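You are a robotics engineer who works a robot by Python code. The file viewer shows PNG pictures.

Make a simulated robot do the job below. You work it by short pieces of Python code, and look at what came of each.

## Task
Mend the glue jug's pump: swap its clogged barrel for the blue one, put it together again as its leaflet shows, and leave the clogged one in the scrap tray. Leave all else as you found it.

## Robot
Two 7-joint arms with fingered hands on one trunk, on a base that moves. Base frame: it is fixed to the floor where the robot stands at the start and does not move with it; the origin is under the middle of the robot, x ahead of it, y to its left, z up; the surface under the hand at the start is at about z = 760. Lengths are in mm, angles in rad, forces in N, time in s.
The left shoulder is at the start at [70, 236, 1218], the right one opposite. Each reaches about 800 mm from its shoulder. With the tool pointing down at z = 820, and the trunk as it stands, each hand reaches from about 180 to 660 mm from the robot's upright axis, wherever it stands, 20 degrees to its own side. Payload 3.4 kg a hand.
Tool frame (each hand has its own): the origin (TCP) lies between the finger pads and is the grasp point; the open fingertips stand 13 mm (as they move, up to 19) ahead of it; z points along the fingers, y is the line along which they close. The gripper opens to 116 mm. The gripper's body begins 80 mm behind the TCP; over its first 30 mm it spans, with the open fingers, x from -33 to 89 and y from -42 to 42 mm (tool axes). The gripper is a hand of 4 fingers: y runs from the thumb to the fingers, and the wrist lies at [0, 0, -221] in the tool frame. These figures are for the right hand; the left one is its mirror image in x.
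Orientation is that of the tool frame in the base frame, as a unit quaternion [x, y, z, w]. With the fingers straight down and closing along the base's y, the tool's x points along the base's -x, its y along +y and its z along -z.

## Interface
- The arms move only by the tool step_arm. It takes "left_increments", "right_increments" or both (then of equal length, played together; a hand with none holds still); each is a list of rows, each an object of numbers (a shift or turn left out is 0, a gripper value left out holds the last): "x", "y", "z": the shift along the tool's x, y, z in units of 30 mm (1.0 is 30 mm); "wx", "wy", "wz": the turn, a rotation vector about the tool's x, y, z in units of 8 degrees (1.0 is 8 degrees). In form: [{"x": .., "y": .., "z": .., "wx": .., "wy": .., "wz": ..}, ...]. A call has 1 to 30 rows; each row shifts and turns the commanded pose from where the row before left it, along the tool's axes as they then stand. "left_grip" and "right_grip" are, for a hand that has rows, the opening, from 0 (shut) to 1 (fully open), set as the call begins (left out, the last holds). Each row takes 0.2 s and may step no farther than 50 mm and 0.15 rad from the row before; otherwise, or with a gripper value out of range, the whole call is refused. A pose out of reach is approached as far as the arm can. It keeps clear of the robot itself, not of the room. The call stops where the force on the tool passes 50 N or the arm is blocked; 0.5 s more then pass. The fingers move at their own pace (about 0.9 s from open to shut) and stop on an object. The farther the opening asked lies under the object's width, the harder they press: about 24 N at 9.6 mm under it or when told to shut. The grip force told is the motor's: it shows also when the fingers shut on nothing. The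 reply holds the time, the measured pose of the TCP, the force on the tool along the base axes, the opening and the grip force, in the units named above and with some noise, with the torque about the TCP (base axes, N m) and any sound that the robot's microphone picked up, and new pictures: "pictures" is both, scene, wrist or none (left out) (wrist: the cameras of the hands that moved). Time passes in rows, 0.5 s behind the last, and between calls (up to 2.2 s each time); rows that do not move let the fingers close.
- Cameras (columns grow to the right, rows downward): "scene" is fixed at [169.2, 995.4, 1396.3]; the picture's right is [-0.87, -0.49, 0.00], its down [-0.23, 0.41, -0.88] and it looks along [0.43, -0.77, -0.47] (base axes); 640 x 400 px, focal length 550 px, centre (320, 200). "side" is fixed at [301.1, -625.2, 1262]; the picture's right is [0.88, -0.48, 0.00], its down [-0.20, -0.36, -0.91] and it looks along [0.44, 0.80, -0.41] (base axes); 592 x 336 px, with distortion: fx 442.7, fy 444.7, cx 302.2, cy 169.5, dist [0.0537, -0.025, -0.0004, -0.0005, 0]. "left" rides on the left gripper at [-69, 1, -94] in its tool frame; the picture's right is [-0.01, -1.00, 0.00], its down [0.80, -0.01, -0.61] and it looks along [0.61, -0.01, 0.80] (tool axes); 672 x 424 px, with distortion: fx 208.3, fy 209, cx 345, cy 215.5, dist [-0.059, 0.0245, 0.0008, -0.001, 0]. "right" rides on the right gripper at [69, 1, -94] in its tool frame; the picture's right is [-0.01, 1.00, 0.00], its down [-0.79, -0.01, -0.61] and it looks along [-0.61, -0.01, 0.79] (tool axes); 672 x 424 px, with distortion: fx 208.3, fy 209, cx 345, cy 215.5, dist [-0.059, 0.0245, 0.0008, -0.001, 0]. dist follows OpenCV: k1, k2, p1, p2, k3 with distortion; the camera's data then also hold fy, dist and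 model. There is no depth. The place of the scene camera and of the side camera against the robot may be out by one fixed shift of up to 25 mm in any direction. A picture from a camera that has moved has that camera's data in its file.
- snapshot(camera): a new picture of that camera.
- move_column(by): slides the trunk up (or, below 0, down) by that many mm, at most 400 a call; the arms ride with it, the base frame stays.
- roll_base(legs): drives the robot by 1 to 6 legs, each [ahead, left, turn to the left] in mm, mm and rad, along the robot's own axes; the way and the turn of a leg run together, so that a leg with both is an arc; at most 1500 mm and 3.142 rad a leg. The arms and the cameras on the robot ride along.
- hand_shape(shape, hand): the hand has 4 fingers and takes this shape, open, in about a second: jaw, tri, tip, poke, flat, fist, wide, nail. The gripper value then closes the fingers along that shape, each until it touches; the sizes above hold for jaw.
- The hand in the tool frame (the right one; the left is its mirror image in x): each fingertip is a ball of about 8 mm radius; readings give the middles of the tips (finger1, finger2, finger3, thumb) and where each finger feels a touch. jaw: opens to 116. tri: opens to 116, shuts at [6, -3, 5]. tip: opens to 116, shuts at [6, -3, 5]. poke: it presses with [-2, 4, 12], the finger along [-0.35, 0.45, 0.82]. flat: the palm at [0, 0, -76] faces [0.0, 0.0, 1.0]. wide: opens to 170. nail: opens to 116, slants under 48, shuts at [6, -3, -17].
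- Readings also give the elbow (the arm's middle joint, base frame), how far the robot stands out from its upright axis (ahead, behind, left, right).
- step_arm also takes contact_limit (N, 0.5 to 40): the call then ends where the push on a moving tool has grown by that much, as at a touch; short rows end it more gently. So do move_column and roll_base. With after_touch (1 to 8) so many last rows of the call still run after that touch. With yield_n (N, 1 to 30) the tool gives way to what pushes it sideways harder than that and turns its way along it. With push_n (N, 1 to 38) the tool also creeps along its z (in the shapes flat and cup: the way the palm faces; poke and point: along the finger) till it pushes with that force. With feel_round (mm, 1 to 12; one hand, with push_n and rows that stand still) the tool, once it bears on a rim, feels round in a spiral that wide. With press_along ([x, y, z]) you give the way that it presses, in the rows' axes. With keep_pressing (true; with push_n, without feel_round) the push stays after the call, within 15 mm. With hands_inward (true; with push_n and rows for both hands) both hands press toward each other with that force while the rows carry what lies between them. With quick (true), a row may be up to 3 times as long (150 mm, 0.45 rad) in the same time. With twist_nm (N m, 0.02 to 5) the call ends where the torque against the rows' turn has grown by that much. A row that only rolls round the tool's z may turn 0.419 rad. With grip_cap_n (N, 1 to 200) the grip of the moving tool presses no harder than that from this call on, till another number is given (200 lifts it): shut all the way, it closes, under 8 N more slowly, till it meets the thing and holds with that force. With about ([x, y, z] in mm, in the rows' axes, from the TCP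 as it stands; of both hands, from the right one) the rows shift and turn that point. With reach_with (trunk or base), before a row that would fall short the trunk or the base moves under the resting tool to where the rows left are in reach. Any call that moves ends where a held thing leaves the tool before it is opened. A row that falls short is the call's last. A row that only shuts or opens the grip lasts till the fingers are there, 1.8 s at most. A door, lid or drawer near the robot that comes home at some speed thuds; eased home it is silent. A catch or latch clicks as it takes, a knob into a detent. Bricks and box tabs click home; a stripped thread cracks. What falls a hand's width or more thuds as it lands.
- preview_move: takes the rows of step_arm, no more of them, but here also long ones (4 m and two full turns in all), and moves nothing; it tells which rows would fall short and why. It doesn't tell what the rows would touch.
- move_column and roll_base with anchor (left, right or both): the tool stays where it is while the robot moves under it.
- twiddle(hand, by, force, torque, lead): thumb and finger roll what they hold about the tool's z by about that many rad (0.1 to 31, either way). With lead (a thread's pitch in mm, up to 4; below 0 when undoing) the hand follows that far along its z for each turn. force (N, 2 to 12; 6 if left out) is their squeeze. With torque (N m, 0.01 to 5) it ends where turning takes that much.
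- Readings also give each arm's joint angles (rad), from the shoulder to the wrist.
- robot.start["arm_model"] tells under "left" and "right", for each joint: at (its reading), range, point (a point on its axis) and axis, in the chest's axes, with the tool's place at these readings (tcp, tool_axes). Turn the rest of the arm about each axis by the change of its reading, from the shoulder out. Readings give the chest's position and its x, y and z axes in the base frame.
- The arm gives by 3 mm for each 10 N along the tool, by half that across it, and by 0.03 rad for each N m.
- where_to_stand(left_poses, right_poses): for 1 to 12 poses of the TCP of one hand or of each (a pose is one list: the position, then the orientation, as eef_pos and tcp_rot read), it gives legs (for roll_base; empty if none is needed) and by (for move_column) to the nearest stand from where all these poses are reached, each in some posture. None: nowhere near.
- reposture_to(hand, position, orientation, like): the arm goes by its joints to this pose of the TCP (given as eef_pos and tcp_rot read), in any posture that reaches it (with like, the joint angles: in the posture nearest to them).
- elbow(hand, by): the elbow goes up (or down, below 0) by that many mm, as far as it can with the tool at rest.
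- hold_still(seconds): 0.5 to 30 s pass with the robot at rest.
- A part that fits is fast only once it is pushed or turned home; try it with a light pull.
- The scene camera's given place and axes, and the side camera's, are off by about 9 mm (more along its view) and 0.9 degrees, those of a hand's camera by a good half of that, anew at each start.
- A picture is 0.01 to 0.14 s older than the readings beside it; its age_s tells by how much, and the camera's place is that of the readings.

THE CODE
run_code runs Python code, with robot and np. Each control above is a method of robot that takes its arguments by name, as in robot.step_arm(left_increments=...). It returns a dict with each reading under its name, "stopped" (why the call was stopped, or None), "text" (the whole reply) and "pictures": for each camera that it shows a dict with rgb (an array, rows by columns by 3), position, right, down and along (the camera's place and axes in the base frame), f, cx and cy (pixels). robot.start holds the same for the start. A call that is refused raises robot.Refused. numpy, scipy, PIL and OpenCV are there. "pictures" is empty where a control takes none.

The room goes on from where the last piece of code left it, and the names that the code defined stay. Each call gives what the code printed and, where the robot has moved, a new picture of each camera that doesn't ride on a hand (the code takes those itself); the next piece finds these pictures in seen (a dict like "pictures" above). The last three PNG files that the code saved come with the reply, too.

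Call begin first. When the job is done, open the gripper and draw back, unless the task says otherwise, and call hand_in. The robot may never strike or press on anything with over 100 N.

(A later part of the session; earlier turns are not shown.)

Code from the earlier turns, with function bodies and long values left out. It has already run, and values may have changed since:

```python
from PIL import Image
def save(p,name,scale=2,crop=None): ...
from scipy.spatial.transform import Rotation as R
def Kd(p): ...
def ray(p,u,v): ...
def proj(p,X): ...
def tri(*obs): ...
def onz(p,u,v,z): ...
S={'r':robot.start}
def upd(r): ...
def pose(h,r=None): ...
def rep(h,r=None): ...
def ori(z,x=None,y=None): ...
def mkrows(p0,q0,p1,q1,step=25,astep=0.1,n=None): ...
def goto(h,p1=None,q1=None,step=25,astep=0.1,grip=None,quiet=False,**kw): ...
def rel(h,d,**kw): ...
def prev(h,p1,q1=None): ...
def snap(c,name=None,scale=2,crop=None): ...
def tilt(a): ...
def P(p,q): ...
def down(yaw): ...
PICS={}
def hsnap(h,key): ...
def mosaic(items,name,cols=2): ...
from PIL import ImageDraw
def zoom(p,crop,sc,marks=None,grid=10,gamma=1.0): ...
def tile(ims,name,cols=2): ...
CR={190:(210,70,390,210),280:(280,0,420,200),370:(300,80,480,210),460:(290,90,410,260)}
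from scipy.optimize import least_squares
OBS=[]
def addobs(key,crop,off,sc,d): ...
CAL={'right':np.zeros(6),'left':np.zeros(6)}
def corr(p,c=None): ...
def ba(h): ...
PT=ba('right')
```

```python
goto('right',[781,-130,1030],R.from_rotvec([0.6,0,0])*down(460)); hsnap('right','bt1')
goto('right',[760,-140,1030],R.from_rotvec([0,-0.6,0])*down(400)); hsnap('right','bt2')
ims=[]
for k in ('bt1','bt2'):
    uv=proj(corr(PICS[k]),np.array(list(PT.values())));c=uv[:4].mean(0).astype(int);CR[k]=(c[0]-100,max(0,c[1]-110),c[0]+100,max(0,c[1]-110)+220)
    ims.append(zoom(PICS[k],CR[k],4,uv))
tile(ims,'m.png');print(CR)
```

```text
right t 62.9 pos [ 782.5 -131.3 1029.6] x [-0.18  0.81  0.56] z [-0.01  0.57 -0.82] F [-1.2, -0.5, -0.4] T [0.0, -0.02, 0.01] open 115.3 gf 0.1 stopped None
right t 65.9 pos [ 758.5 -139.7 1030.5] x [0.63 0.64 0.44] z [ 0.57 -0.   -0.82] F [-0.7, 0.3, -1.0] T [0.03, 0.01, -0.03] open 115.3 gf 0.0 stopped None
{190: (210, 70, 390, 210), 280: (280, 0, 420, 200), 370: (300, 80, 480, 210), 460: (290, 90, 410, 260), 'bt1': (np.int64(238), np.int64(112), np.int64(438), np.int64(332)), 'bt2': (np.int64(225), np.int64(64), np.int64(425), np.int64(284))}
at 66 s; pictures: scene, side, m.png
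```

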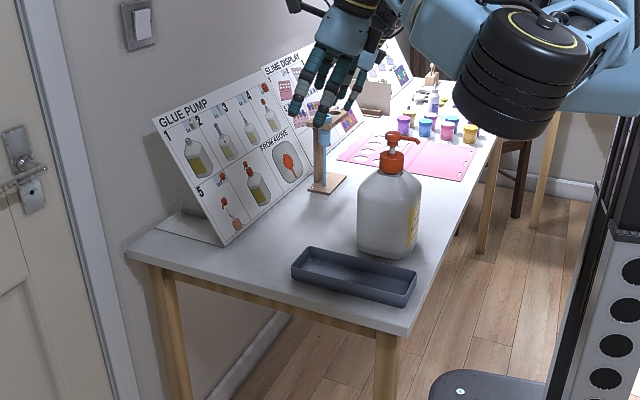

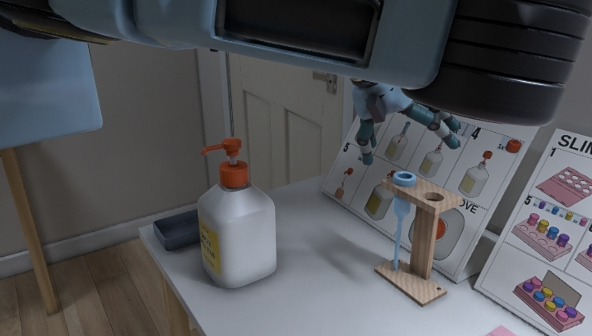

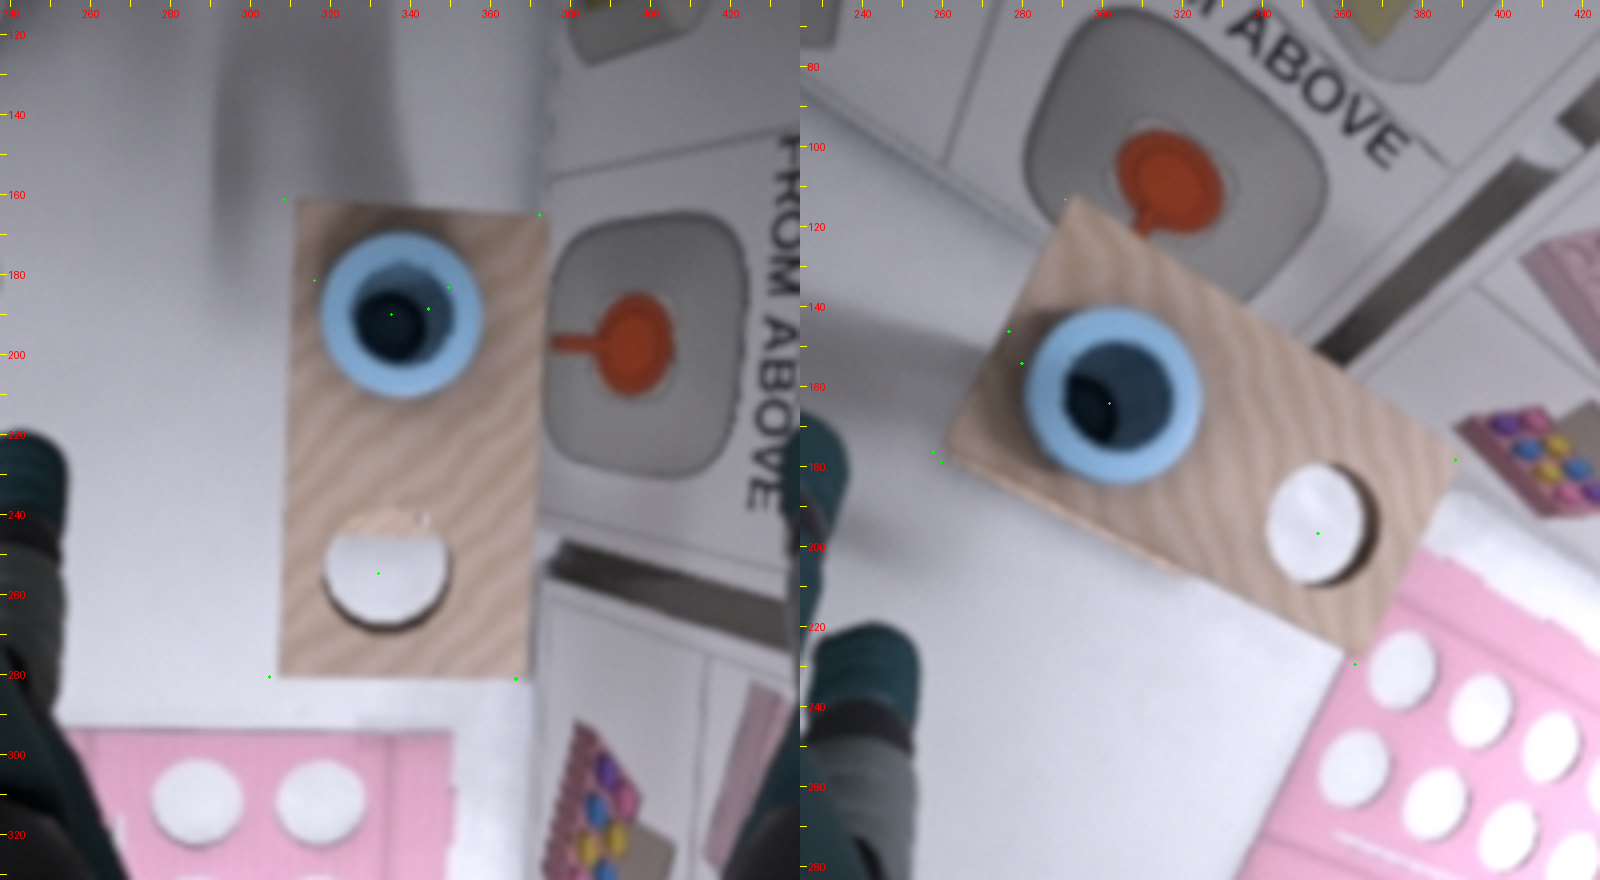

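```python
addobs('bt1',CR['bt1'],(0,0),4,dict(B=(296,198),C=(550,215),D=(528,680),A=(279,677),ring=(402,314),hole=(387,571)))
addobs('bt2',CR['bt2'],(800,0),4,dict(B=(945,446),C=(1075,194),D=(1461,450),A=(1360,659),ring=(1118,396),hole=(1323,526)))
PT=ba('right')
goto('right',[700,-130,1090],down(370))
# left hold
JC=np.array([541.,43.]);ja=0.075
def qhold(t):
    t=np.radians(t)
    return ori([np.sin(ja)*np.cos(t),-np.cos(ja)*np.cos(t),-np.sin(t)],x=[0,0,-1])
print(qhold(25).as_matrix())
print(S['r']['left_joint angles'])
prev('left',[535,200,1000],qhold(25))
```

```text
rms px 0.7490504289564832 cal [ 1.58  2.61 -1.21] [0.5  0.01 0.84]
sd [0.52 0.75 1.29] [0.21 0.19 0.23]
A [ 762.74 -205.12  945.04]
B [753.47 -89.73 945.74]
C [815.06 -84.74 946.79]
D [ 824.5  -200.09  945.42]
bBL [814.53 -83.59 764.1 ]
bFL [752.92 -88.81 765.83]
hole [ 786.6  -177.09  943.31]
ring [ 781.63 -114.43  957.24]
scr [806.41 -94.67 764.29]
right t 68.2 pos [ 700.4 -129.5 1088.8] x [0.99 0.17 0.  ] z [ 0.  0. -1.] F [-0.7, -0.8, -0.1] T [0.03, 0.0, -0.01] open 115.3 gf 0.2 stopped None
[[-0.03  1.    0.07]
 [ 0.42  0.07 -0.9 ]
 [-0.91  0.   -0.42]]
[1.37, 1.286, -1.023, 2.306, -1.672, 1.688, -0.599]
every row is in reach
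left fingertips at the last pose, as now bent (base frame): [[603.0, 191.0, 1013.0], [601.0, 207.0, 979.0], [470.0, 197.0, 979.0], [471.0, 181.0, 1013.0]]
at 68 s; pictures: scene, side
```

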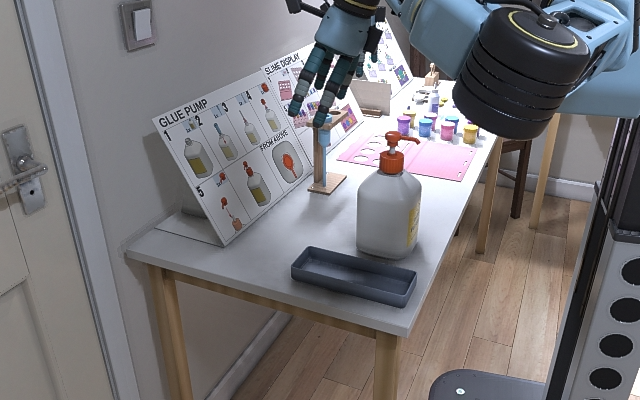

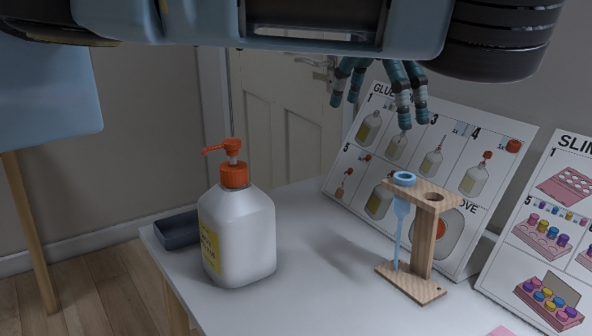

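```python
goto('left',[535,220,1040],qhold(25))
r=upd(robot.hand_shape(shape='wide',hand='left'));print(r['left_fingertips'],r['left_opening'])
prev('left',[532,170,900],qhold(15))
goto('left',[532,170,960],qhold(20))
print(S['r']['left_joint angles'],S['r']['left_elbow'])
p=hsnap('left','j1');save(p,'l.png',2)
```

```text
left t 72.8 pos [ 536.8  219.2 1039. ] x [-0.03  0.42 -0.91] z [ 0.06 -0.91 -0.42] F [-0.3, -0.3, -0.2] T [0.01, -0.02, 0.02] open 115.8 gf 0.1 stopped None
[[-18.1, 94.4, -13.2], [19.1, 93.5, -13.1], [18.5, -93.7, -13.0], [-19.5, -93.7, -11.7]] 168.8
left hand would fall short: row 10, 11, 12, 13, 14, 15, 16, 17, 18, 19, 20 (row 10: joint 7 at its end (1 is at the shoulder); short by 6.0 mm and 0.017 rad; another posture of the arm reaches the last pose; with reach_with the robot looks for a place from which the rows are in reach)
left fingertips at the last pose, as now bent (base frame): [[625.0, 185.0, 921.0], [624.0, 195.0, 884.0], [437.0, 180.0, 884.0], [438.0, 170.0, 921.0]]
left t 75.1 pos [530.7 173.9 965.8] x [-0.03  0.35 -0.94] z [ 0.08 -0.93 -0.35] F [0.4, 0.1, 0.2] T [0.02, -0.01, 0.02] open 168.7 gf 0.1 stopped None
[-0.024, 0.284, 0.105, 1.778, -1.602, 1.826, -3.012] [222.2, 289.4, 1008.7]
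at 75 s; pictures: scene, side, l.png
```

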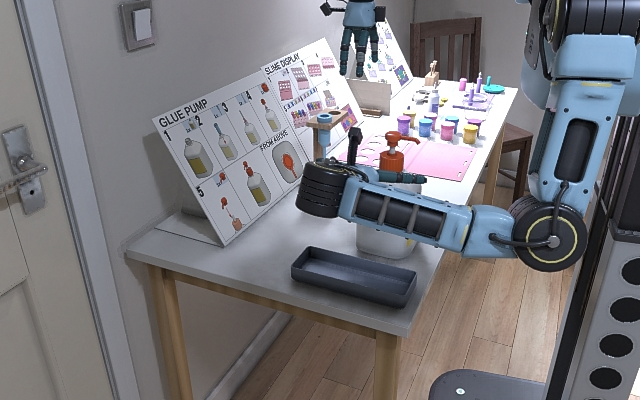

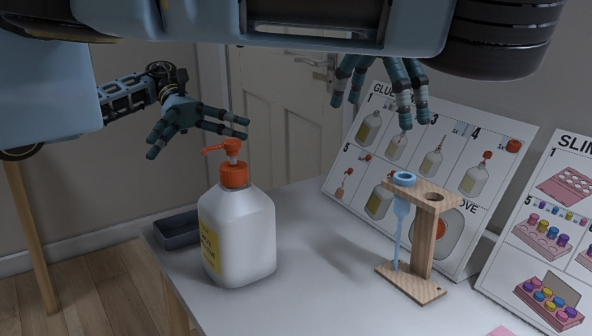

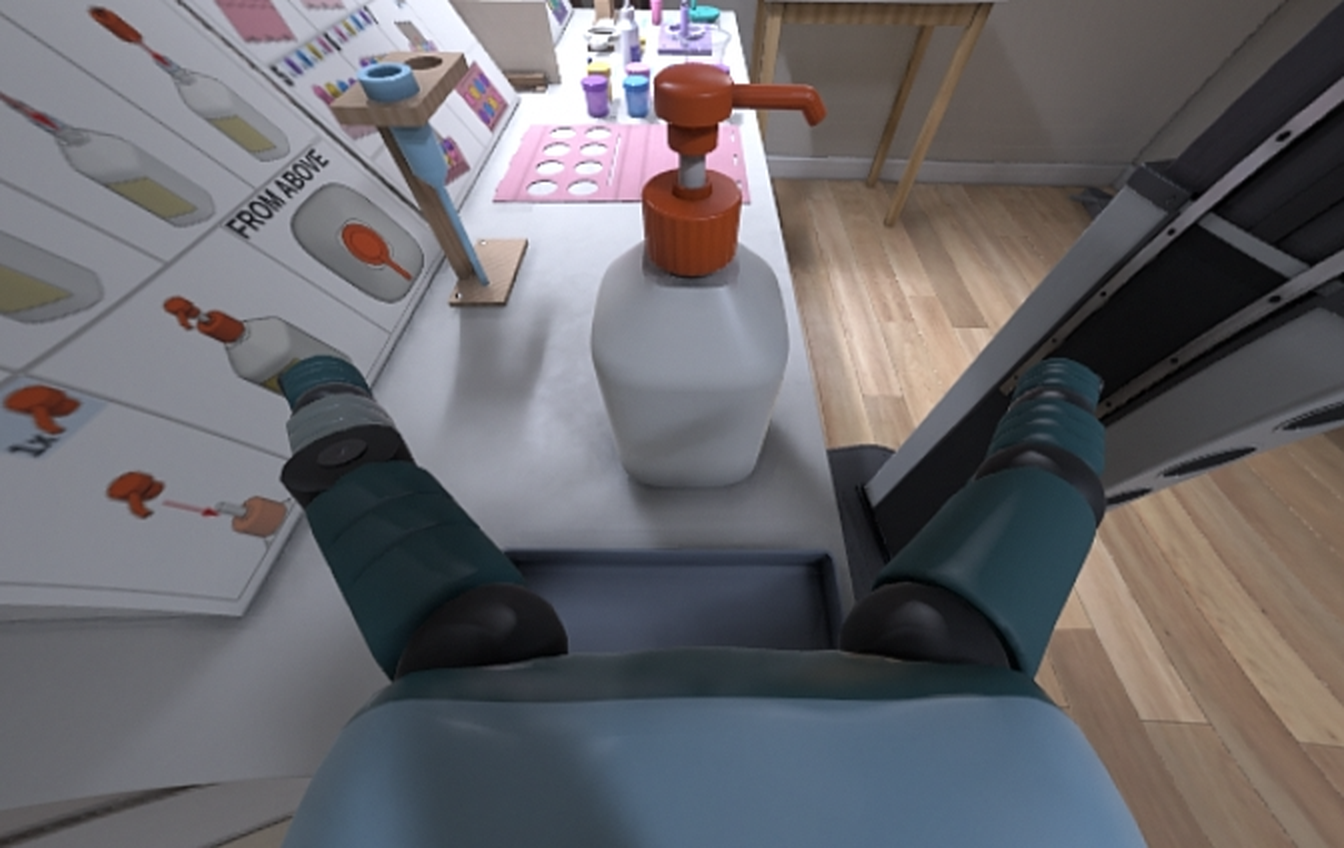

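```python
AM=robot.start['arm_model']
def fk(h,q,r=None,allp=False):
    r=r or S['r'];m=AM[h]
    Rm=np.eye(3);t=np.zeros(3);pts=[]
    for i in range(7):
        pt=np.array(m['point'][i]);ax=np.array(m['axis'][i]);ax=ax/np.linalg.norm(ax)
        pts.append(Rm@pt+t)
        Ri=R.from_rotvec(ax*(q[i]-m['at'][i])).as_matrix()
        t=t+Rm@(pt-Ri@pt);Rm=Rm@Ri
    C=np.array(r['chest axes']).T;c=np.array(r['chest position'])
    p=C@(Rm@np.array(m['tcp'])+t)+c;M=C@Rm@np.array(m['tool_axes']).T
    if allp: return p,R.from_matrix(M),[C@x+c for x in pts]
    return p,R.from_matrix(M)
for h in ('left','right'):
    p,q,pts=fk(h,S['r'][h+'_joint angles'],allp=True);print(p,pose(h)[0],(q.inv()*pose(h)[1]).magnitude(),pts[3],S['r'][h+'_elbow'])
def ik(h,p,q,q0,fix=None,dz=0):
    lo,hi=np.array(AM[h]['range']).T
    def res(x):
        a,b=fk(h,x);e=np.r_[(a+[0,0,dz]-p),200*(b.inv()*q).as_rotvec(),0.05*(x-q0)]
        if fix is not None:e=np.r_[e,200*(x[fix[0]]-fix[1])]
        return e
    s=least_squares(res,np.clip(q0,lo+1e-3,hi-1e-3),bounds=(lo,hi))
    return s.x,np.linalg.norm(s.fun[:6])
q0=np.array(S['r']['left_joint angles'])
for t in (15,25,35):
  for j3 in (0.4,0.1,-0.2,-0.5,-0.8,-1.1):
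    x,e=ik('left',np.array([540,55,845.]),qhold(t),q0,fix=(2,j3));print(t,x,round(e,1),fk('left',x,allp=True)[2][3].round())
```

```text
[527.11 174.36 968.17] [530.7 173.9 965.8] 0.002841651408077409 [ 221.2   288.67 1011.14] [222.2, 289.4, 1008.7]
[ 696.35 -130.2  1091.62] [ 701.  -130.  1089.2] 0.0019884034929440087 [ 563.72 -397.29 1252.7 ] [563.0, -397.2, 1252.0]
15 [-0.04 -0.25  0.2   1.58 -2.18  1.88 -3.  ] 79.5 [ 249.  151. 1006.]
15 [-0.09 -0.05 -0.01  1.61 -2.01  1.68 -3.  ] 61.2 [227. 193. 999.]
15 [-0.06  0.18 -0.24  1.61 -1.8   1.46 -3.  ] 49.4 [ 219.  250. 1002.]
15 [ 0.03  0.41 -0.5   1.61 -1.59  1.22 -3.  ] 45.4 [ 228.  308. 1018.]
15 [ 0.19  0.59 -0.78  1.62 -1.4   1.   -3.  ] 47.5 [ 249.  354. 1043.]
15 [ 0.38  0.71 -1.07  1.65 -1.24  0.81 -3.  ] 52.9 [ 274.  384. 1072.]
25 [-0.04 -0.26  0.17  1.64 -2.31  1.88 -3.  ] 71.3 [ 251.  146. 1007.]
25 [-0.09 -0.08 -0.03  1.67 -2.16  1.7  -3.  ] 48.0 [228. 186. 999.]
25 [-0.07  0.16 -0.24  1.66 -1.95  1.48 -3.  ] 30.5 [ 219.  245. 1001.]
25 [ 0.04  0.41 -0.51  1.63 -1.7   1.23 -3.  ] 21.9 [ 230.  308. 1018.]
25 [ 0.21  0.6  -0.8   1.64 -1.48  1.01 -3.  ] 21.4 [ 252.  356. 1045.]
25 [ 0.41  0.72 -1.09  1.66 -1.31  0.82 -3.  ] 25.1 [ 278.  386. 1074.]
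35 [-0.04 -0.29  0.14  1.68 -2.46  1.88 -3.  ] 66.1 [ 254.  139. 1009.]
35 [-0.09 -0.12 -0.04  1.73 -2.33  1.73 -3.  ] 38.3 [ 230.  175. 1000.]
35 [-0.07  0.11 -0.23  1.71 -2.13  1.53 -3.  ] 14.5 [ 221.  231. 1000.]
35 [ 0.04  0.39 -0.5   1.66 -1.83  1.27 -2.99] 0.0 [ 232.  303. 1016.]
35 [ 0.22  0.59 -0.8   1.66 -1.61  1.03 -2.96] 0.0 [ 256.  355. 1046.]
35 [ 0.43  0.72 -1.1   1.66 -1.41  0.85 -2.97] 0.0 [ 283.  387. 1076.]
at 75 s; pictures: none, as the robot has not moved
```

```python
qf=np.array([0.04,0.4,-0.5,1.63,-1.6+np.pi,-1.23,-3.1+np.pi])
x,e=ik('left',np.array([540,60,835.]),qhold(12),qf);print(x,e,fk('left',x,allp=True)[2][3])
goto('left',[520,270,1060],qhold(35))
print(S['r']['left_joint angles'])
x,e=ik('left',np.array([520,270,1060.]),qhold(35),qf);print(x,e,fk('left',x,allp=True)[2][3])
qa=np.array(S['r']['left_joint angles'])
for s in np.linspace(0,1,9): print(fk('left',qa+(x-qa)*s)[0].round())
```

```text
[ 0.08  0.29 -0.42  1.25  1.74 -1.37 -0.32] 1.944229225708485e-05 [ 248.04  283.23 1011.14]
left t 77.5 pos [ 521.2  271.7 1060.1] x [-0.04  0.57 -0.82] z [ 0.06 -0.82 -0.57] F [-0.4, -0.1, 0.3] T [-0.01, -0.04, -0.03] open 168.7 gf 0.0 stopped None
[0.096, 0.819, 0.096, 1.895, -1.274, 1.77, -2.815]
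[ 0.11  0.91  0.02  1.88  1.93 -1.68  0.3 ] 1.2452471211371225e-05 [ 212.11  427.92 1110.34]
[ 516.  271. 1062.]
[ 575.  243. 1169.]
[ 625.  285. 1269.]
[ 672.  372. 1309.]
[ 710.  451. 1271.]
[ 725.  472. 1178.]
[ 700.  423. 1085.]
[ 627.  337. 1041.]
[ 520.  270. 1060.]
at 77 s; pictures: scene, side
```

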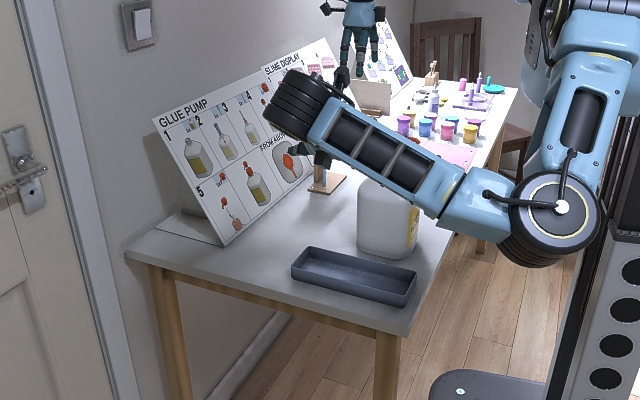

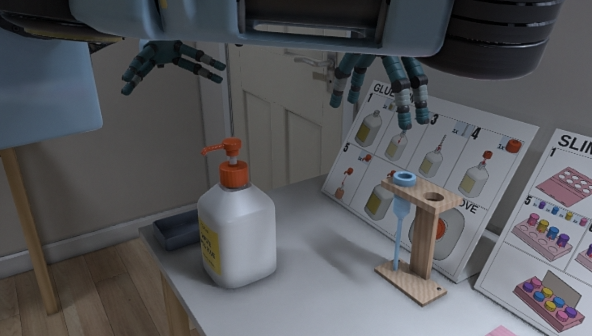

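```python
try:
    r=upd(robot.reposture_to(hand='left',position=[520,270,1060],orientation=[float(v) for v in qhold(35).as_quat()],like=[float(v) for v in x]));rep('left');print(r['left_joint angles'])
except robot.Refused as e: print('refused',e)
```

```text
left t 81.4 pos [ 520.9  271.3 1060.1] x [-0.04  0.57 -0.82] z [ 0.06 -0.82 -0.57] F [-0.4, -0.2, 0.2] T [0.02, 0.02, -0.02] open 168.7 gf 0.1 stopped None
[0.087, 0.93, 0.031, 1.894, 1.95, -1.676, 0.291]
at 81 s; pictures: scene, side
```

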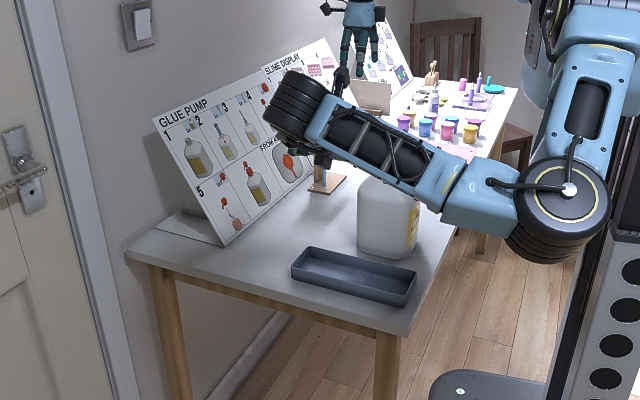

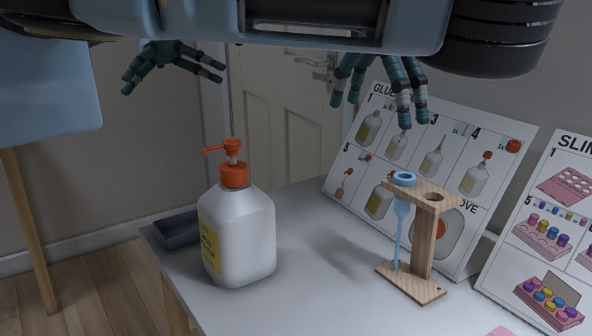

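```python
goto('left',[534,130,965],qhold(12))
p=hsnap('left','j2')
goto('left',[532,140,850],qhold(12))
print(S['r']['left_joint angles'])
p=hsnap('left','j3')
tile([zoom(PICS['j2'],(280,0,460,200),5),zoom(PICS['j1'],(280,0,460,200),5)],'m.png');save(p,'l.png',2)
print(PICS['j2']['position'],PICS['j1']['position'])
```

```text
left t 83.9 pos [535.1 129.1 964. ] x [-0.01  0.21 -0.98] z [ 0.07 -0.98 -0.21] F [0.2, 0.1, -0.3] T [0.0, 0.02, -0.01] open 168.7 gf 0.0 stopped None
left t 85.5 pos [530.2 139.5 850.5] x [-0.01  0.21 -0.98] z [ 0.08 -0.97 -0.21] F [-0.2, -0.5, 0.1] T [0.02, 0.0, 0.03] open 168.7 gf 0.0 stopped None
[0.058, 0.428, -0.307, 1.279, 1.819, -1.513, -0.337]
[ 526.2  205.5 1051.4] [ 525.7  237.7 1063.2]
at 86 s; pictures: scene, side, m.png, l.png
```

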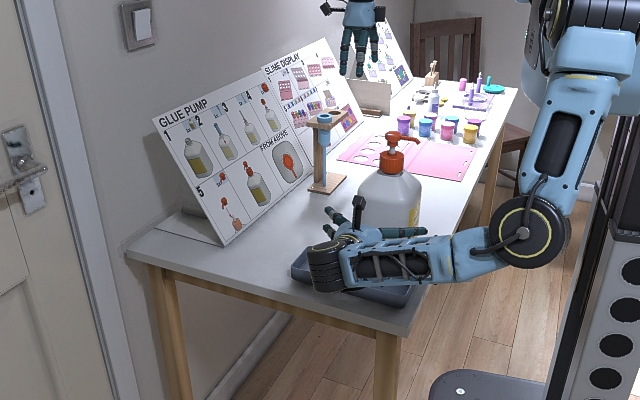

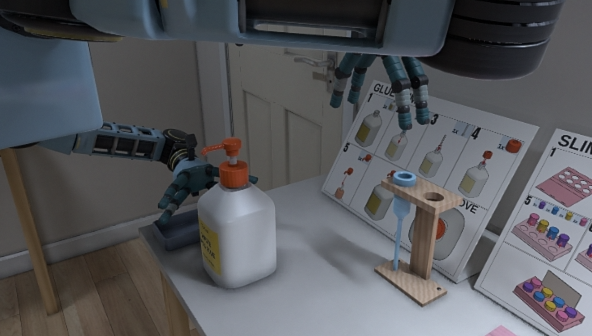

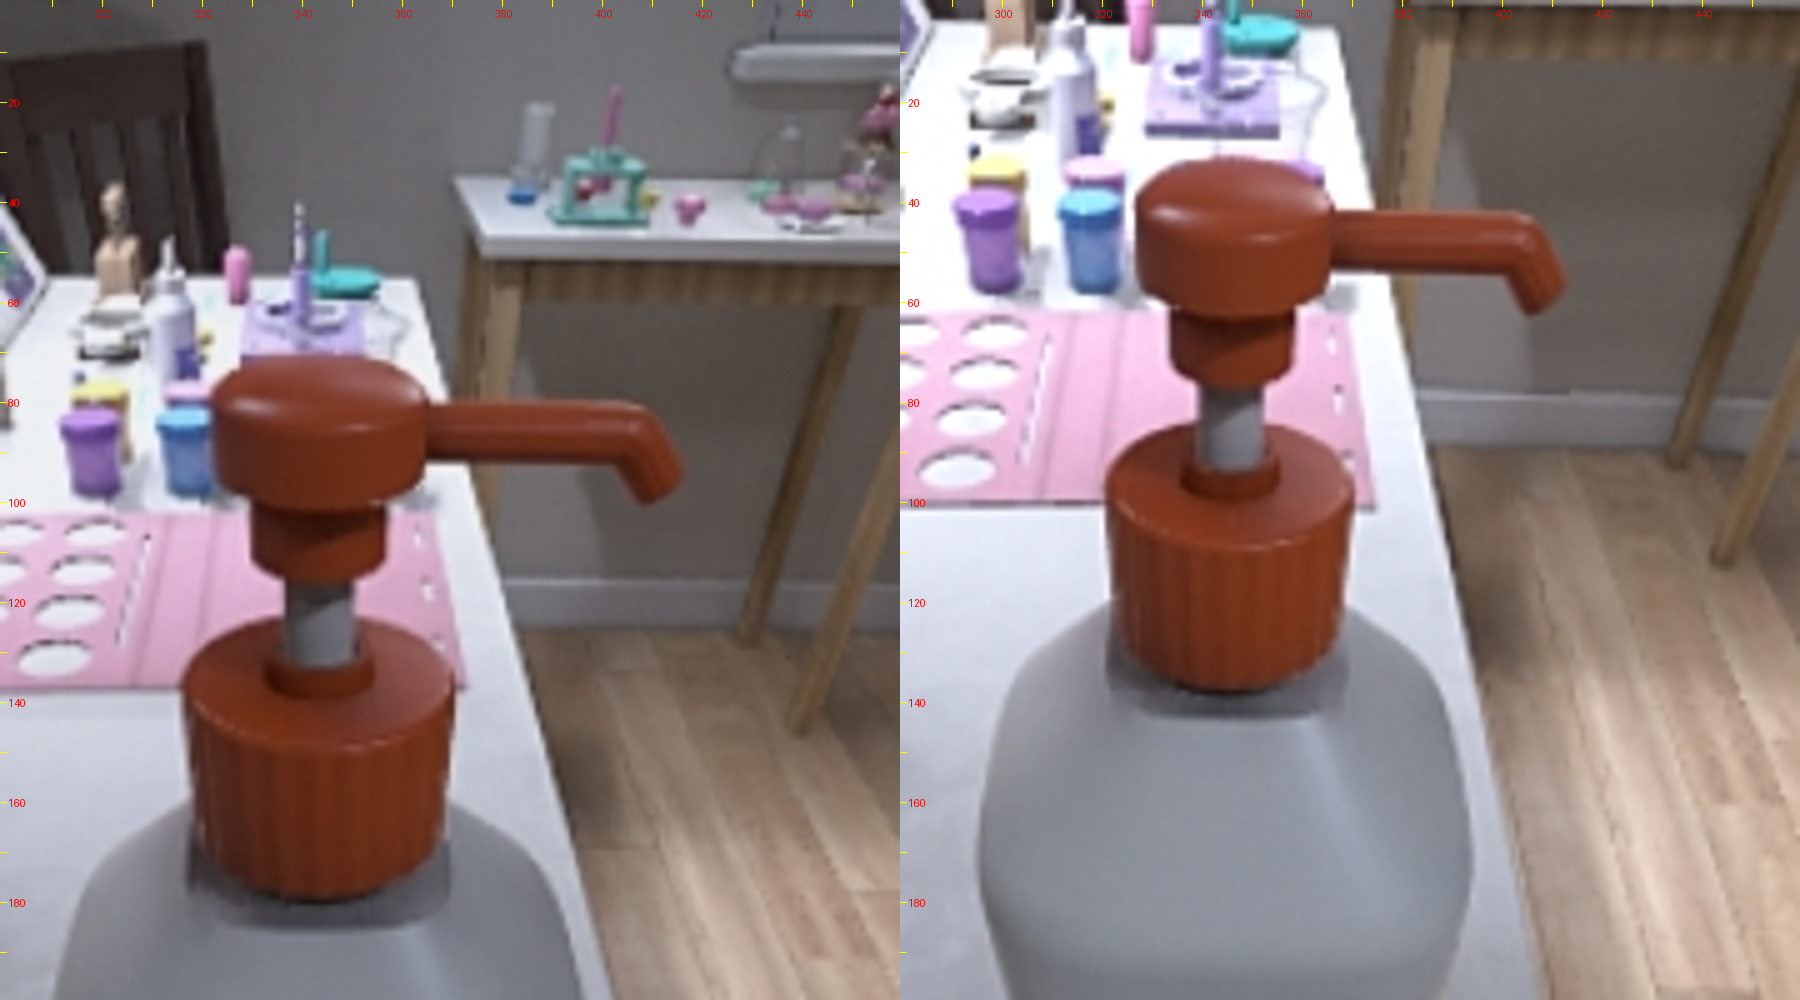

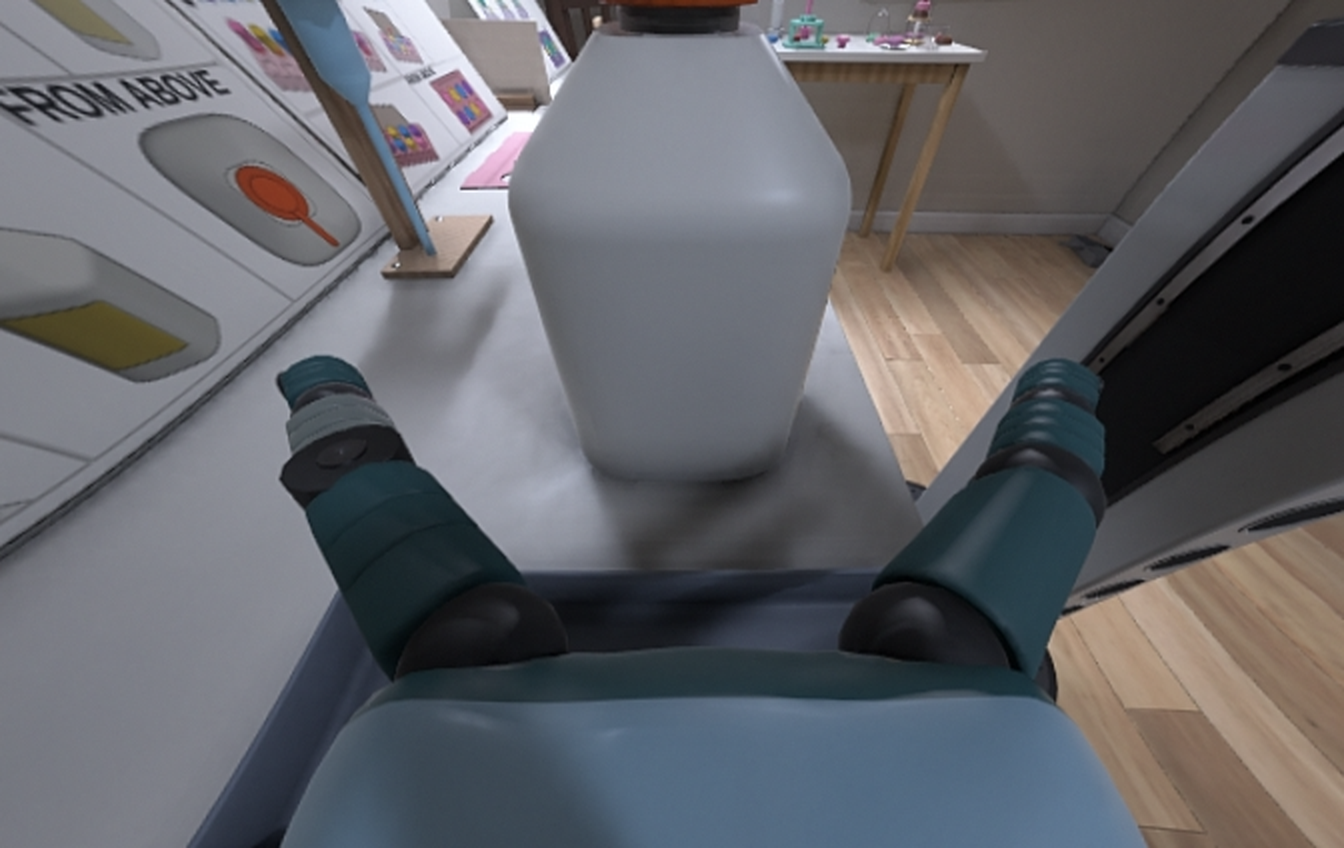

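```python
def onplane(p,u,v,X0,n):
    o,w=ray(p,u,v);n=np.array(n,float);return o+w*((np.array(X0,float)-o)@n)/(w@n)
n=np.array([-np.sin(ja),np.cos(ja),0]);A0=np.array([542,43,0.])
p=PICS['j2']
def m(x,y,r=0): return onplane(p,280+x/5-.5,y/5-.5,A0+n*r,n)
print('head w',m(210,410),m(428,410));print('socket',m(250,520),m(387,520));print('rod',m(285,620),m(354,620));print('collar',m(183,685),m(455,685));print('boss',m(265,660),m(375,660))
print('head top',m(320,372),'disc top edge',m(320,430,16.5),'disc bottom',m(320,511,16.5),'socket bottom',m(320,584,11),'collar top',m(320,748,22.5),'collar bot',m(320,897,22.5),'noz',m(665,490))
p=PICS['j3'];print('jug',onplane(p,509/2,200/2,A0+n*40,n),onplane(p,851/2,195/2,A0+n*40,n),onplane(p,680/2,210/2,A0+n*60,n))
goto('left',[537,110,842],qhold(12))
goto('left',[540.5,60,836],qhold(12),step=5,contact_limit=4)
p=hsnap('left','j4');save(p,'l.png',2)
```

```text
head w [ 554.34   43.93 1003.38] [ 523.98   41.65 1003.55]
socket [549.51  43.56 988.54] [529.03  42.03 988.65]
rod [544.66  43.2  973.07] [533.61  42.37 973.13]
collar [562.09  44.51 961.76] [516.36  41.07 962.  ]
boss [548.13  43.46 966.24] [529.99  42.1  966.34]
head top [ 539.02   42.78 1008.09] disc top edge [ 537.73   59.23 1005.99] disc bottom [537.74  59.23 996.1 ] socket bottom [538.19  53.74 983.8 ] collar top [537.3   65.21 963.79] collar bot [537.32  65.21 934.64] noz [488.3   38.97 993.52]
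jug [589.26  86.66 889.31] [484.97  78.83 891.5 ] [534.95 102.64 893.98]
left t 86.5 pos [537.  111.  842.1] x [-0.02  0.2  -0.98] z [ 0.07 -0.98 -0.2 ] F [0.4, -0.2, 0.0] T [-0.01, 0.03, -0.03] open 168.7 gf 0.0 stopped None
left t 89.2 pos [540.7  60.  836.3] x [-0.01  0.21 -0.98] z [ 0.07 -0.97 -0.21] F [-0.5, -0.3, -0.4] T [-0.01, -0.01, 0.01] open 168.7 gf 0.2 stopped None
at 89 s; pictures: scene, side, l.png
```

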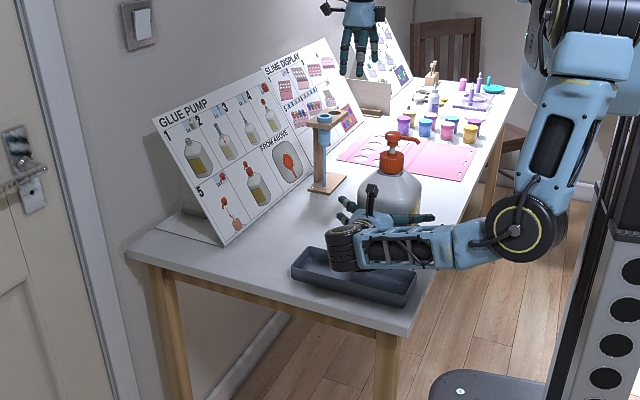

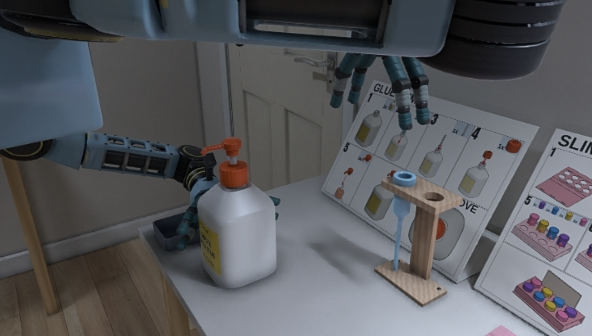

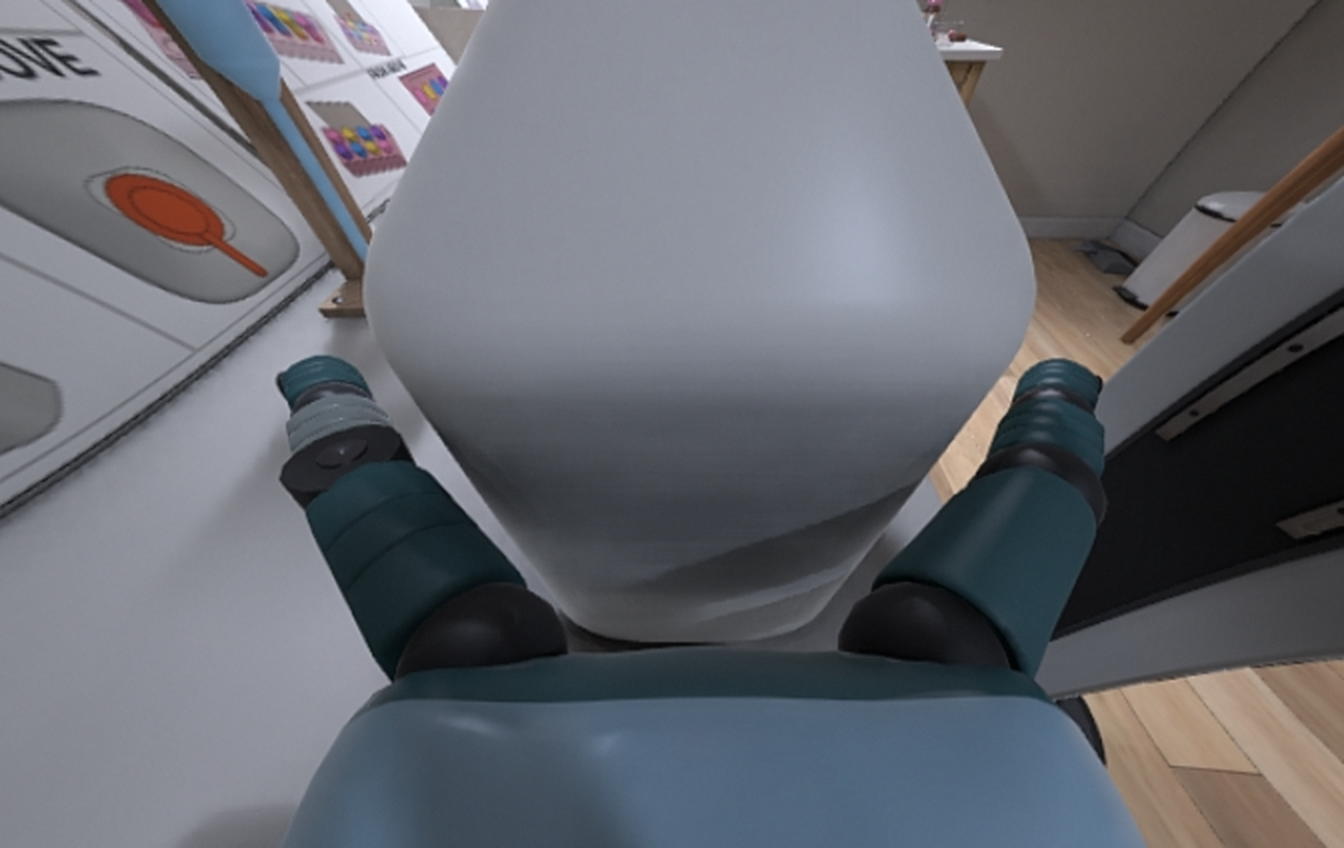

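```python
goto('left',[539.2,54,835],qhold(12),step=3,contact_limit=4)
r=upd(robot.step_arm(left_increments=[{}]*8,left_grip=0.55,grip_cap_n=6));print(r['text'])
r=upd(robot.step_arm(left_increments=[{}]*6,left_grip=0.4,grip_cap_n=40));rep('left');print(r['left_fingertips'],[ (k,v) for k,v in r.items() if 'touch' in k])
p=hsnap('left','j5');save(p,'l.png',1.5)
```

```text
left t 90.3 pos [540.4  52.9 835. ] x [-0.01  0.21 -0.98] z [ 0.07 -0.97 -0.21] F [0.9, 0.8, 0.4] T [-0.01, -0.01, 0.01] open 168.7 gf 0.0 stopped None
t: 92.8
left_eef_pos: [540.2, 54.2, 834.5]
left_tcp_rot: [0.531, 0.57, -0.426, 0.461]
left_wrist_force: [-1.4, 3.1, 0.4]
left_mean force: [-0.85, 2.16, 0.39]
left_ft_torque: [0.03, -0.09, 0.02]
left_opening: 136.2
left_finger_force: 5.8
left_shape: wide
left_fingertips: [[-19.3, 90.0, -11.2], [18.8, 72.0, 1.3], [18.7, -67.2, 4.0], [-19.2, -70.8, 1.5]]
left_touch: [[-20.1, 51.1, -45.7], [19.1, 58.6, -18.5], [18.2, -55.6, -12.5], [-19.7, -57.8, -18.3]]
left_joint angles: [0.054, 0.283, -0.407, 1.281, 1.712, -1.37, -0.312]
left_elbow: [243.7, 281.5, 1004.9]
right_eef_pos: [700.9, -129.7, 1089.3]
right_tcp_rot: [0.996, 0.085, -0.001, 0.002]
right_wrist_force: [-0.8, 0.6, 0.4]
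right_mean force: [-0.04, 0.16, -0.05]
right_ft_torque: [-0.03, -0.01, -0.02]
right_opening: 115.3
right_finger_force: 0.0
right_shape: jaw
right_fingertips: [[19.0, 66.3, 5.9], [-18.5, 66.5, 5.2], [-18.0, -65.3, 5.3], [18.7, -66.2, 5.1]]
right_joint angles: [1.417, 0.894, -1.269, 1.878, -1.609, 1.775, -0.534]
right_elbow: [567.1, -395.0, 1251.5]
left joints allow a turn about the tool's z of: [2.618, -3.316]
trunk travel left (down, up): [-779.0, 161.0]
robot x, y, heading: [207.8, -38.6, 0.241]
stands out: [553.0, 263.0, 370.0, 502.0]
chest position: [210.7, -40.1, 1271.7]
chest axes: [[0.9713, 0.238, -0.0021], [-0.238, 0.9713, -0.0003], [0.002, 0.0008, 1.0]]
left t 94.9 pos [539.3  56.2 835.1] x [-0.01  0.21 -0.98] z [ 0.07 -0.97 -0.21] F [-3.2, 5.2, 0.8] T [0.0, -0.1, -0.05] open 114.4 gf 24.2 stopped None
[[-19.2, 80.2, -3.0], [18.7, 71.5, 2.0], [19.1, -65.5, 4.3], [-19.6, -65.6, 3.7]] [('left_touch', [[-19.2, 51.4, -43.2], [18.3, 60.7, -15.9], [18.5, -56.1, -12.3], [-19.3, -56.2, -17.6]])]
at 95 s; pictures: scene, side, l.png
```

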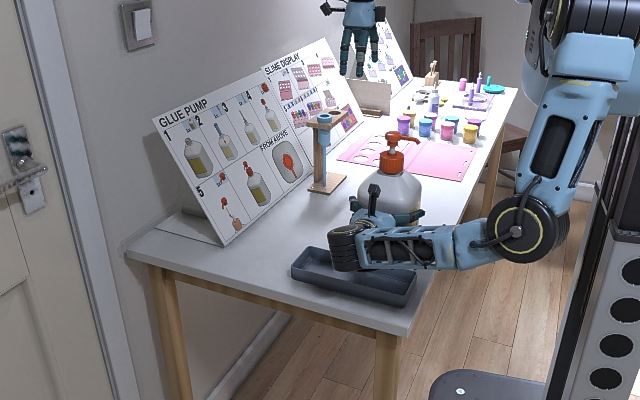

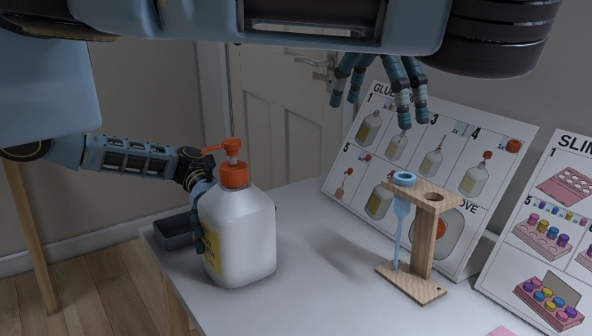

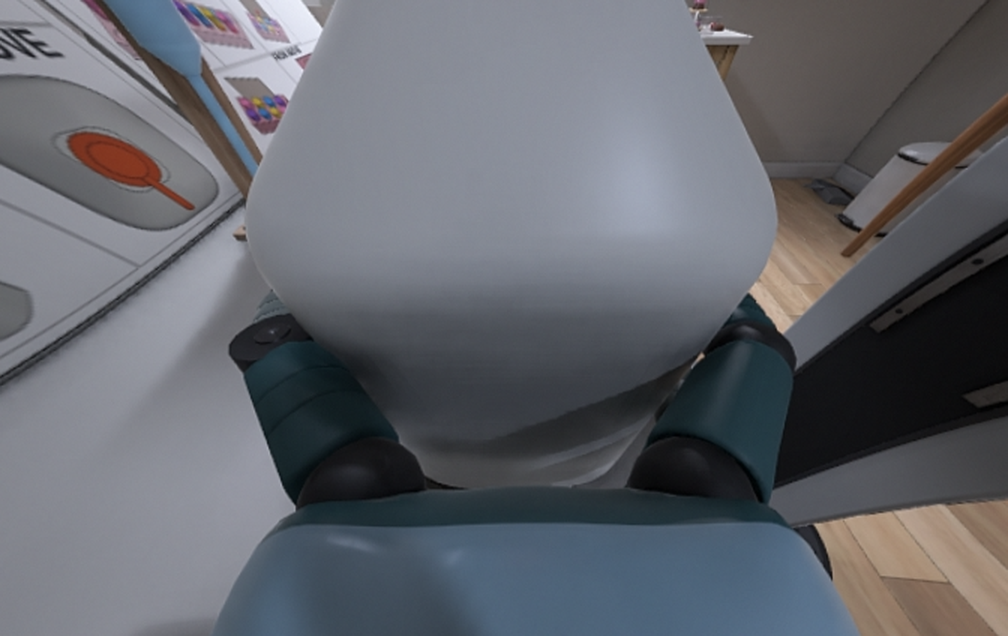

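```python
r=upd(robot.step_arm(left_increments=[{}]*4,left_grip=0.95));rep('left')
goto('left',[541.3,63,836.5],qhold(12),step=3)
r=upd(robot.step_arm(left_increments=[{}]*8,left_grip=0.55,grip_cap_n=6));rep('left');print(r['left_fingertips'],r.get('left_touch'))
r=upd(robot.step_arm(left_increments=[{}]*6,left_grip=0.4,grip_cap_n=40));rep('left');print(r['left_fingertips'],r.get('left_touch'),r['left_mean force'])
prev('right',[541,43,1060],down(370))
```

```text
left t 97.8 pos [539.   55.7 835. ] x [-0.01  0.21 -0.98] z [ 0.07 -0.98 -0.21] F [-0.4, 0.1, -0.2] T [0.01, 0.0, 0.03] open 162.5 gf 0.0 stopped None
left t 98.9 pos [541.7  61.6 836.4] x [-0.02  0.21 -0.98] z [ 0.08 -0.98 -0.21] F [-0.5, -0.7, 0.4] T [-0.04, 0.03, 0.0] open 162.5 gf 0.1 stopped None
left t 101.4 pos [540.4  62.5 836.5] x [-0.02  0.21 -0.98] z [ 0.08 -0.98 -0.21] F [-2.9, 2.5, 1.8] T [0.01, 0.0, -0.03] open 122.8 gf 6.3 stopped None
[[-19.5, 70.3, 1.4], [18.9, 67.1, 3.4], [19.2, -67.4, 3.8], [-18.9, -69.4, 2.4]] [[-18.8, 58.0, -15.0], [18.6, 58.4, -4.0], [17.9, -59.6, -3.7], [-19.2, -57.6, -16.0]]
left t 103.0 pos [540.5  62.1 835.6] x [-0.02  0.2  -0.98] z [ 0.08 -0.98 -0.21] F [-3.6, 3.9, 2.6] T [0.0, -0.03, 0.0] open 112.2 gf 23.7 stopped None
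[[-18.6, 68.2, 2.2], [19.4, 65.8, 4.2], [19.0, -66.3, 4.5], [-18.9, -68.5, 3.1]] [[-18.9, 58.1, -14.5], [18.2, 59.3, -3.3], [17.9, -59.1, -3.0], [-19.0, -58.2, -14.1]] [-3.57, 3.43, 2.16]
every row is in reach
right fingertips at the last pose, as now bent (base frame): [[571.0, -21.0, 1056.0], [533.0, -27.0, 1056.0], [510.0, 103.0, 1056.0], [547.0, 109.0, 1056.0]]
at 103 s; pictures: scene, side
```

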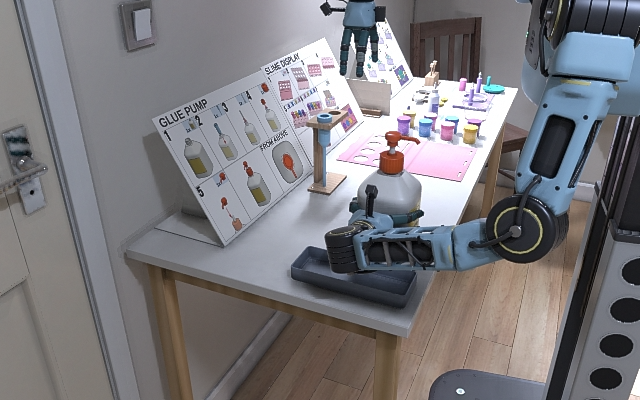

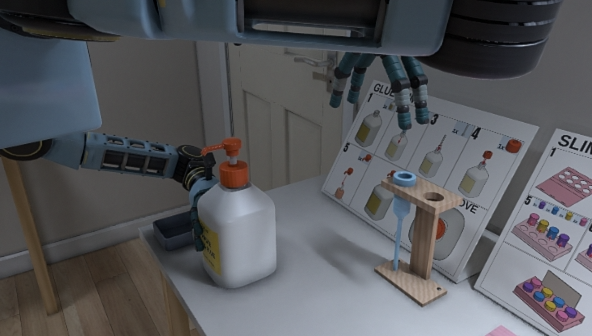

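```python
def nudge(h,d,n=1,rot=None,**kw):
    # shift of the commanded pose in base axes
    p,q=pose(h);s=q.inv().apply(np.array(d,float))/30/n
    row=dict(x=float(s[0]),y=float(s[1]),z=float(s[2]))
    if rot is not None:
        w=np.degrees(q.inv().apply(np.array(rot,float)))/8/n;row.update(wx=float(w[0]),wy=float(w[1]),wz=float(w[2]))
    z=kw.pop('zeros',0);quiet=kw.pop('quiet',False)
    if 'grip' in kw: kw[h+'_grip']=kw.pop('grip')
    r=upd(robot.step_arm(**{h+'_increments':[row]*n+[{}]*z},**kw))
    if not quiet: rep(h)
    return r
nudge('left',[-0.6,0.6,0],zeros=2)
goto('right',[541,43,1085],down(364))
goto('right',[541,43,1045],down(364));hsnap('right','h364');print(S['r']['right_joint angles'])
for y in (454,274,184):
    if y==274: goto('right',[541,43,1045],down(364),astep=0.14,quiet=True)
    goto('right',[541,43,1045],down(y),astep=0.14); hsnap('right','h%d'%y); print(S['r']['right_joint angles'])
for y in (184,274,364,454): CR['h%d'%y]=(285,100,405,240)
tile([zoom(PICS['h%d'%y],CR['h%d'%y],5,proj(corr(PICS['h%d'%y]),[[541,43,1009],[541,43,964]])) for y in (184,274,364,454)],'m.png')
```

```text
left t 103.7 pos [540.4  62.1 835.7] x [-0.02  0.2  -0.98] z [ 0.08 -0.98 -0.21] F [-1.9, 3.3, 1.8] T [0.0, -0.04, -0.04] open 112.2 gf 23.7 stopped None
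right t 106.4 pos [ 538.9   42.  1088. ] x [ 1.    0.08 -0.  ] z [-0.  0. -1.] F [-0.9, 0.2, -0.6] T [-0.01, 0.01, 0.0] open 115.3 gf 0.0 stopped None
right t 108.1 pos [ 542.2   43.5 1044.2] x [1.   0.07 0.  ] z [ 0.  0. -1.] F [0.7, -1.1, -0.8] T [0.0, 0.01, 0.02] open 115.3 gf 0.1 stopped None
[1.428, 0.353, -1.471, 2.007, -1.676, 1.669, 0.243]
right t 111.2 pos [ 542.4   43.3 1043.5] x [-0.07  1.    0.  ] z [-0. -0. -1.] F [0.4, -1.1, 0.9] T [-0.02, 0.04, -0.03] open 115.3 gf 0.1 stopped None
[1.468, 0.356, -1.504, 2.007, -1.644, 1.637, -1.33]
right t 117.1 pos [ 542.5   44.1 1044.4] x [ 0.07 -1.   -0.  ] z [-0. -0. -1.] F [-0.1, -0.3, -0.5] T [0.02, 0.02, -0.02] open 115.3 gf 0.1 stopped None
[1.379, 0.344, -1.426, 2.002, -1.702, 1.716, 1.803]
right t 121.3 pos [ 540.8   42.9 1044.7] x [-1.   -0.07 -0.  ] z [ 0.  0. -1.] F [0.0, -0.2, -0.6] T [-0.04, 0.01, -0.02] open 115.3 gf 0.1 stopped None
[2.592, -0.154, -2.402, 2.014, -0.438, 0.654, 2.813]
at 121 s; pictures: scene, side, m.png
```

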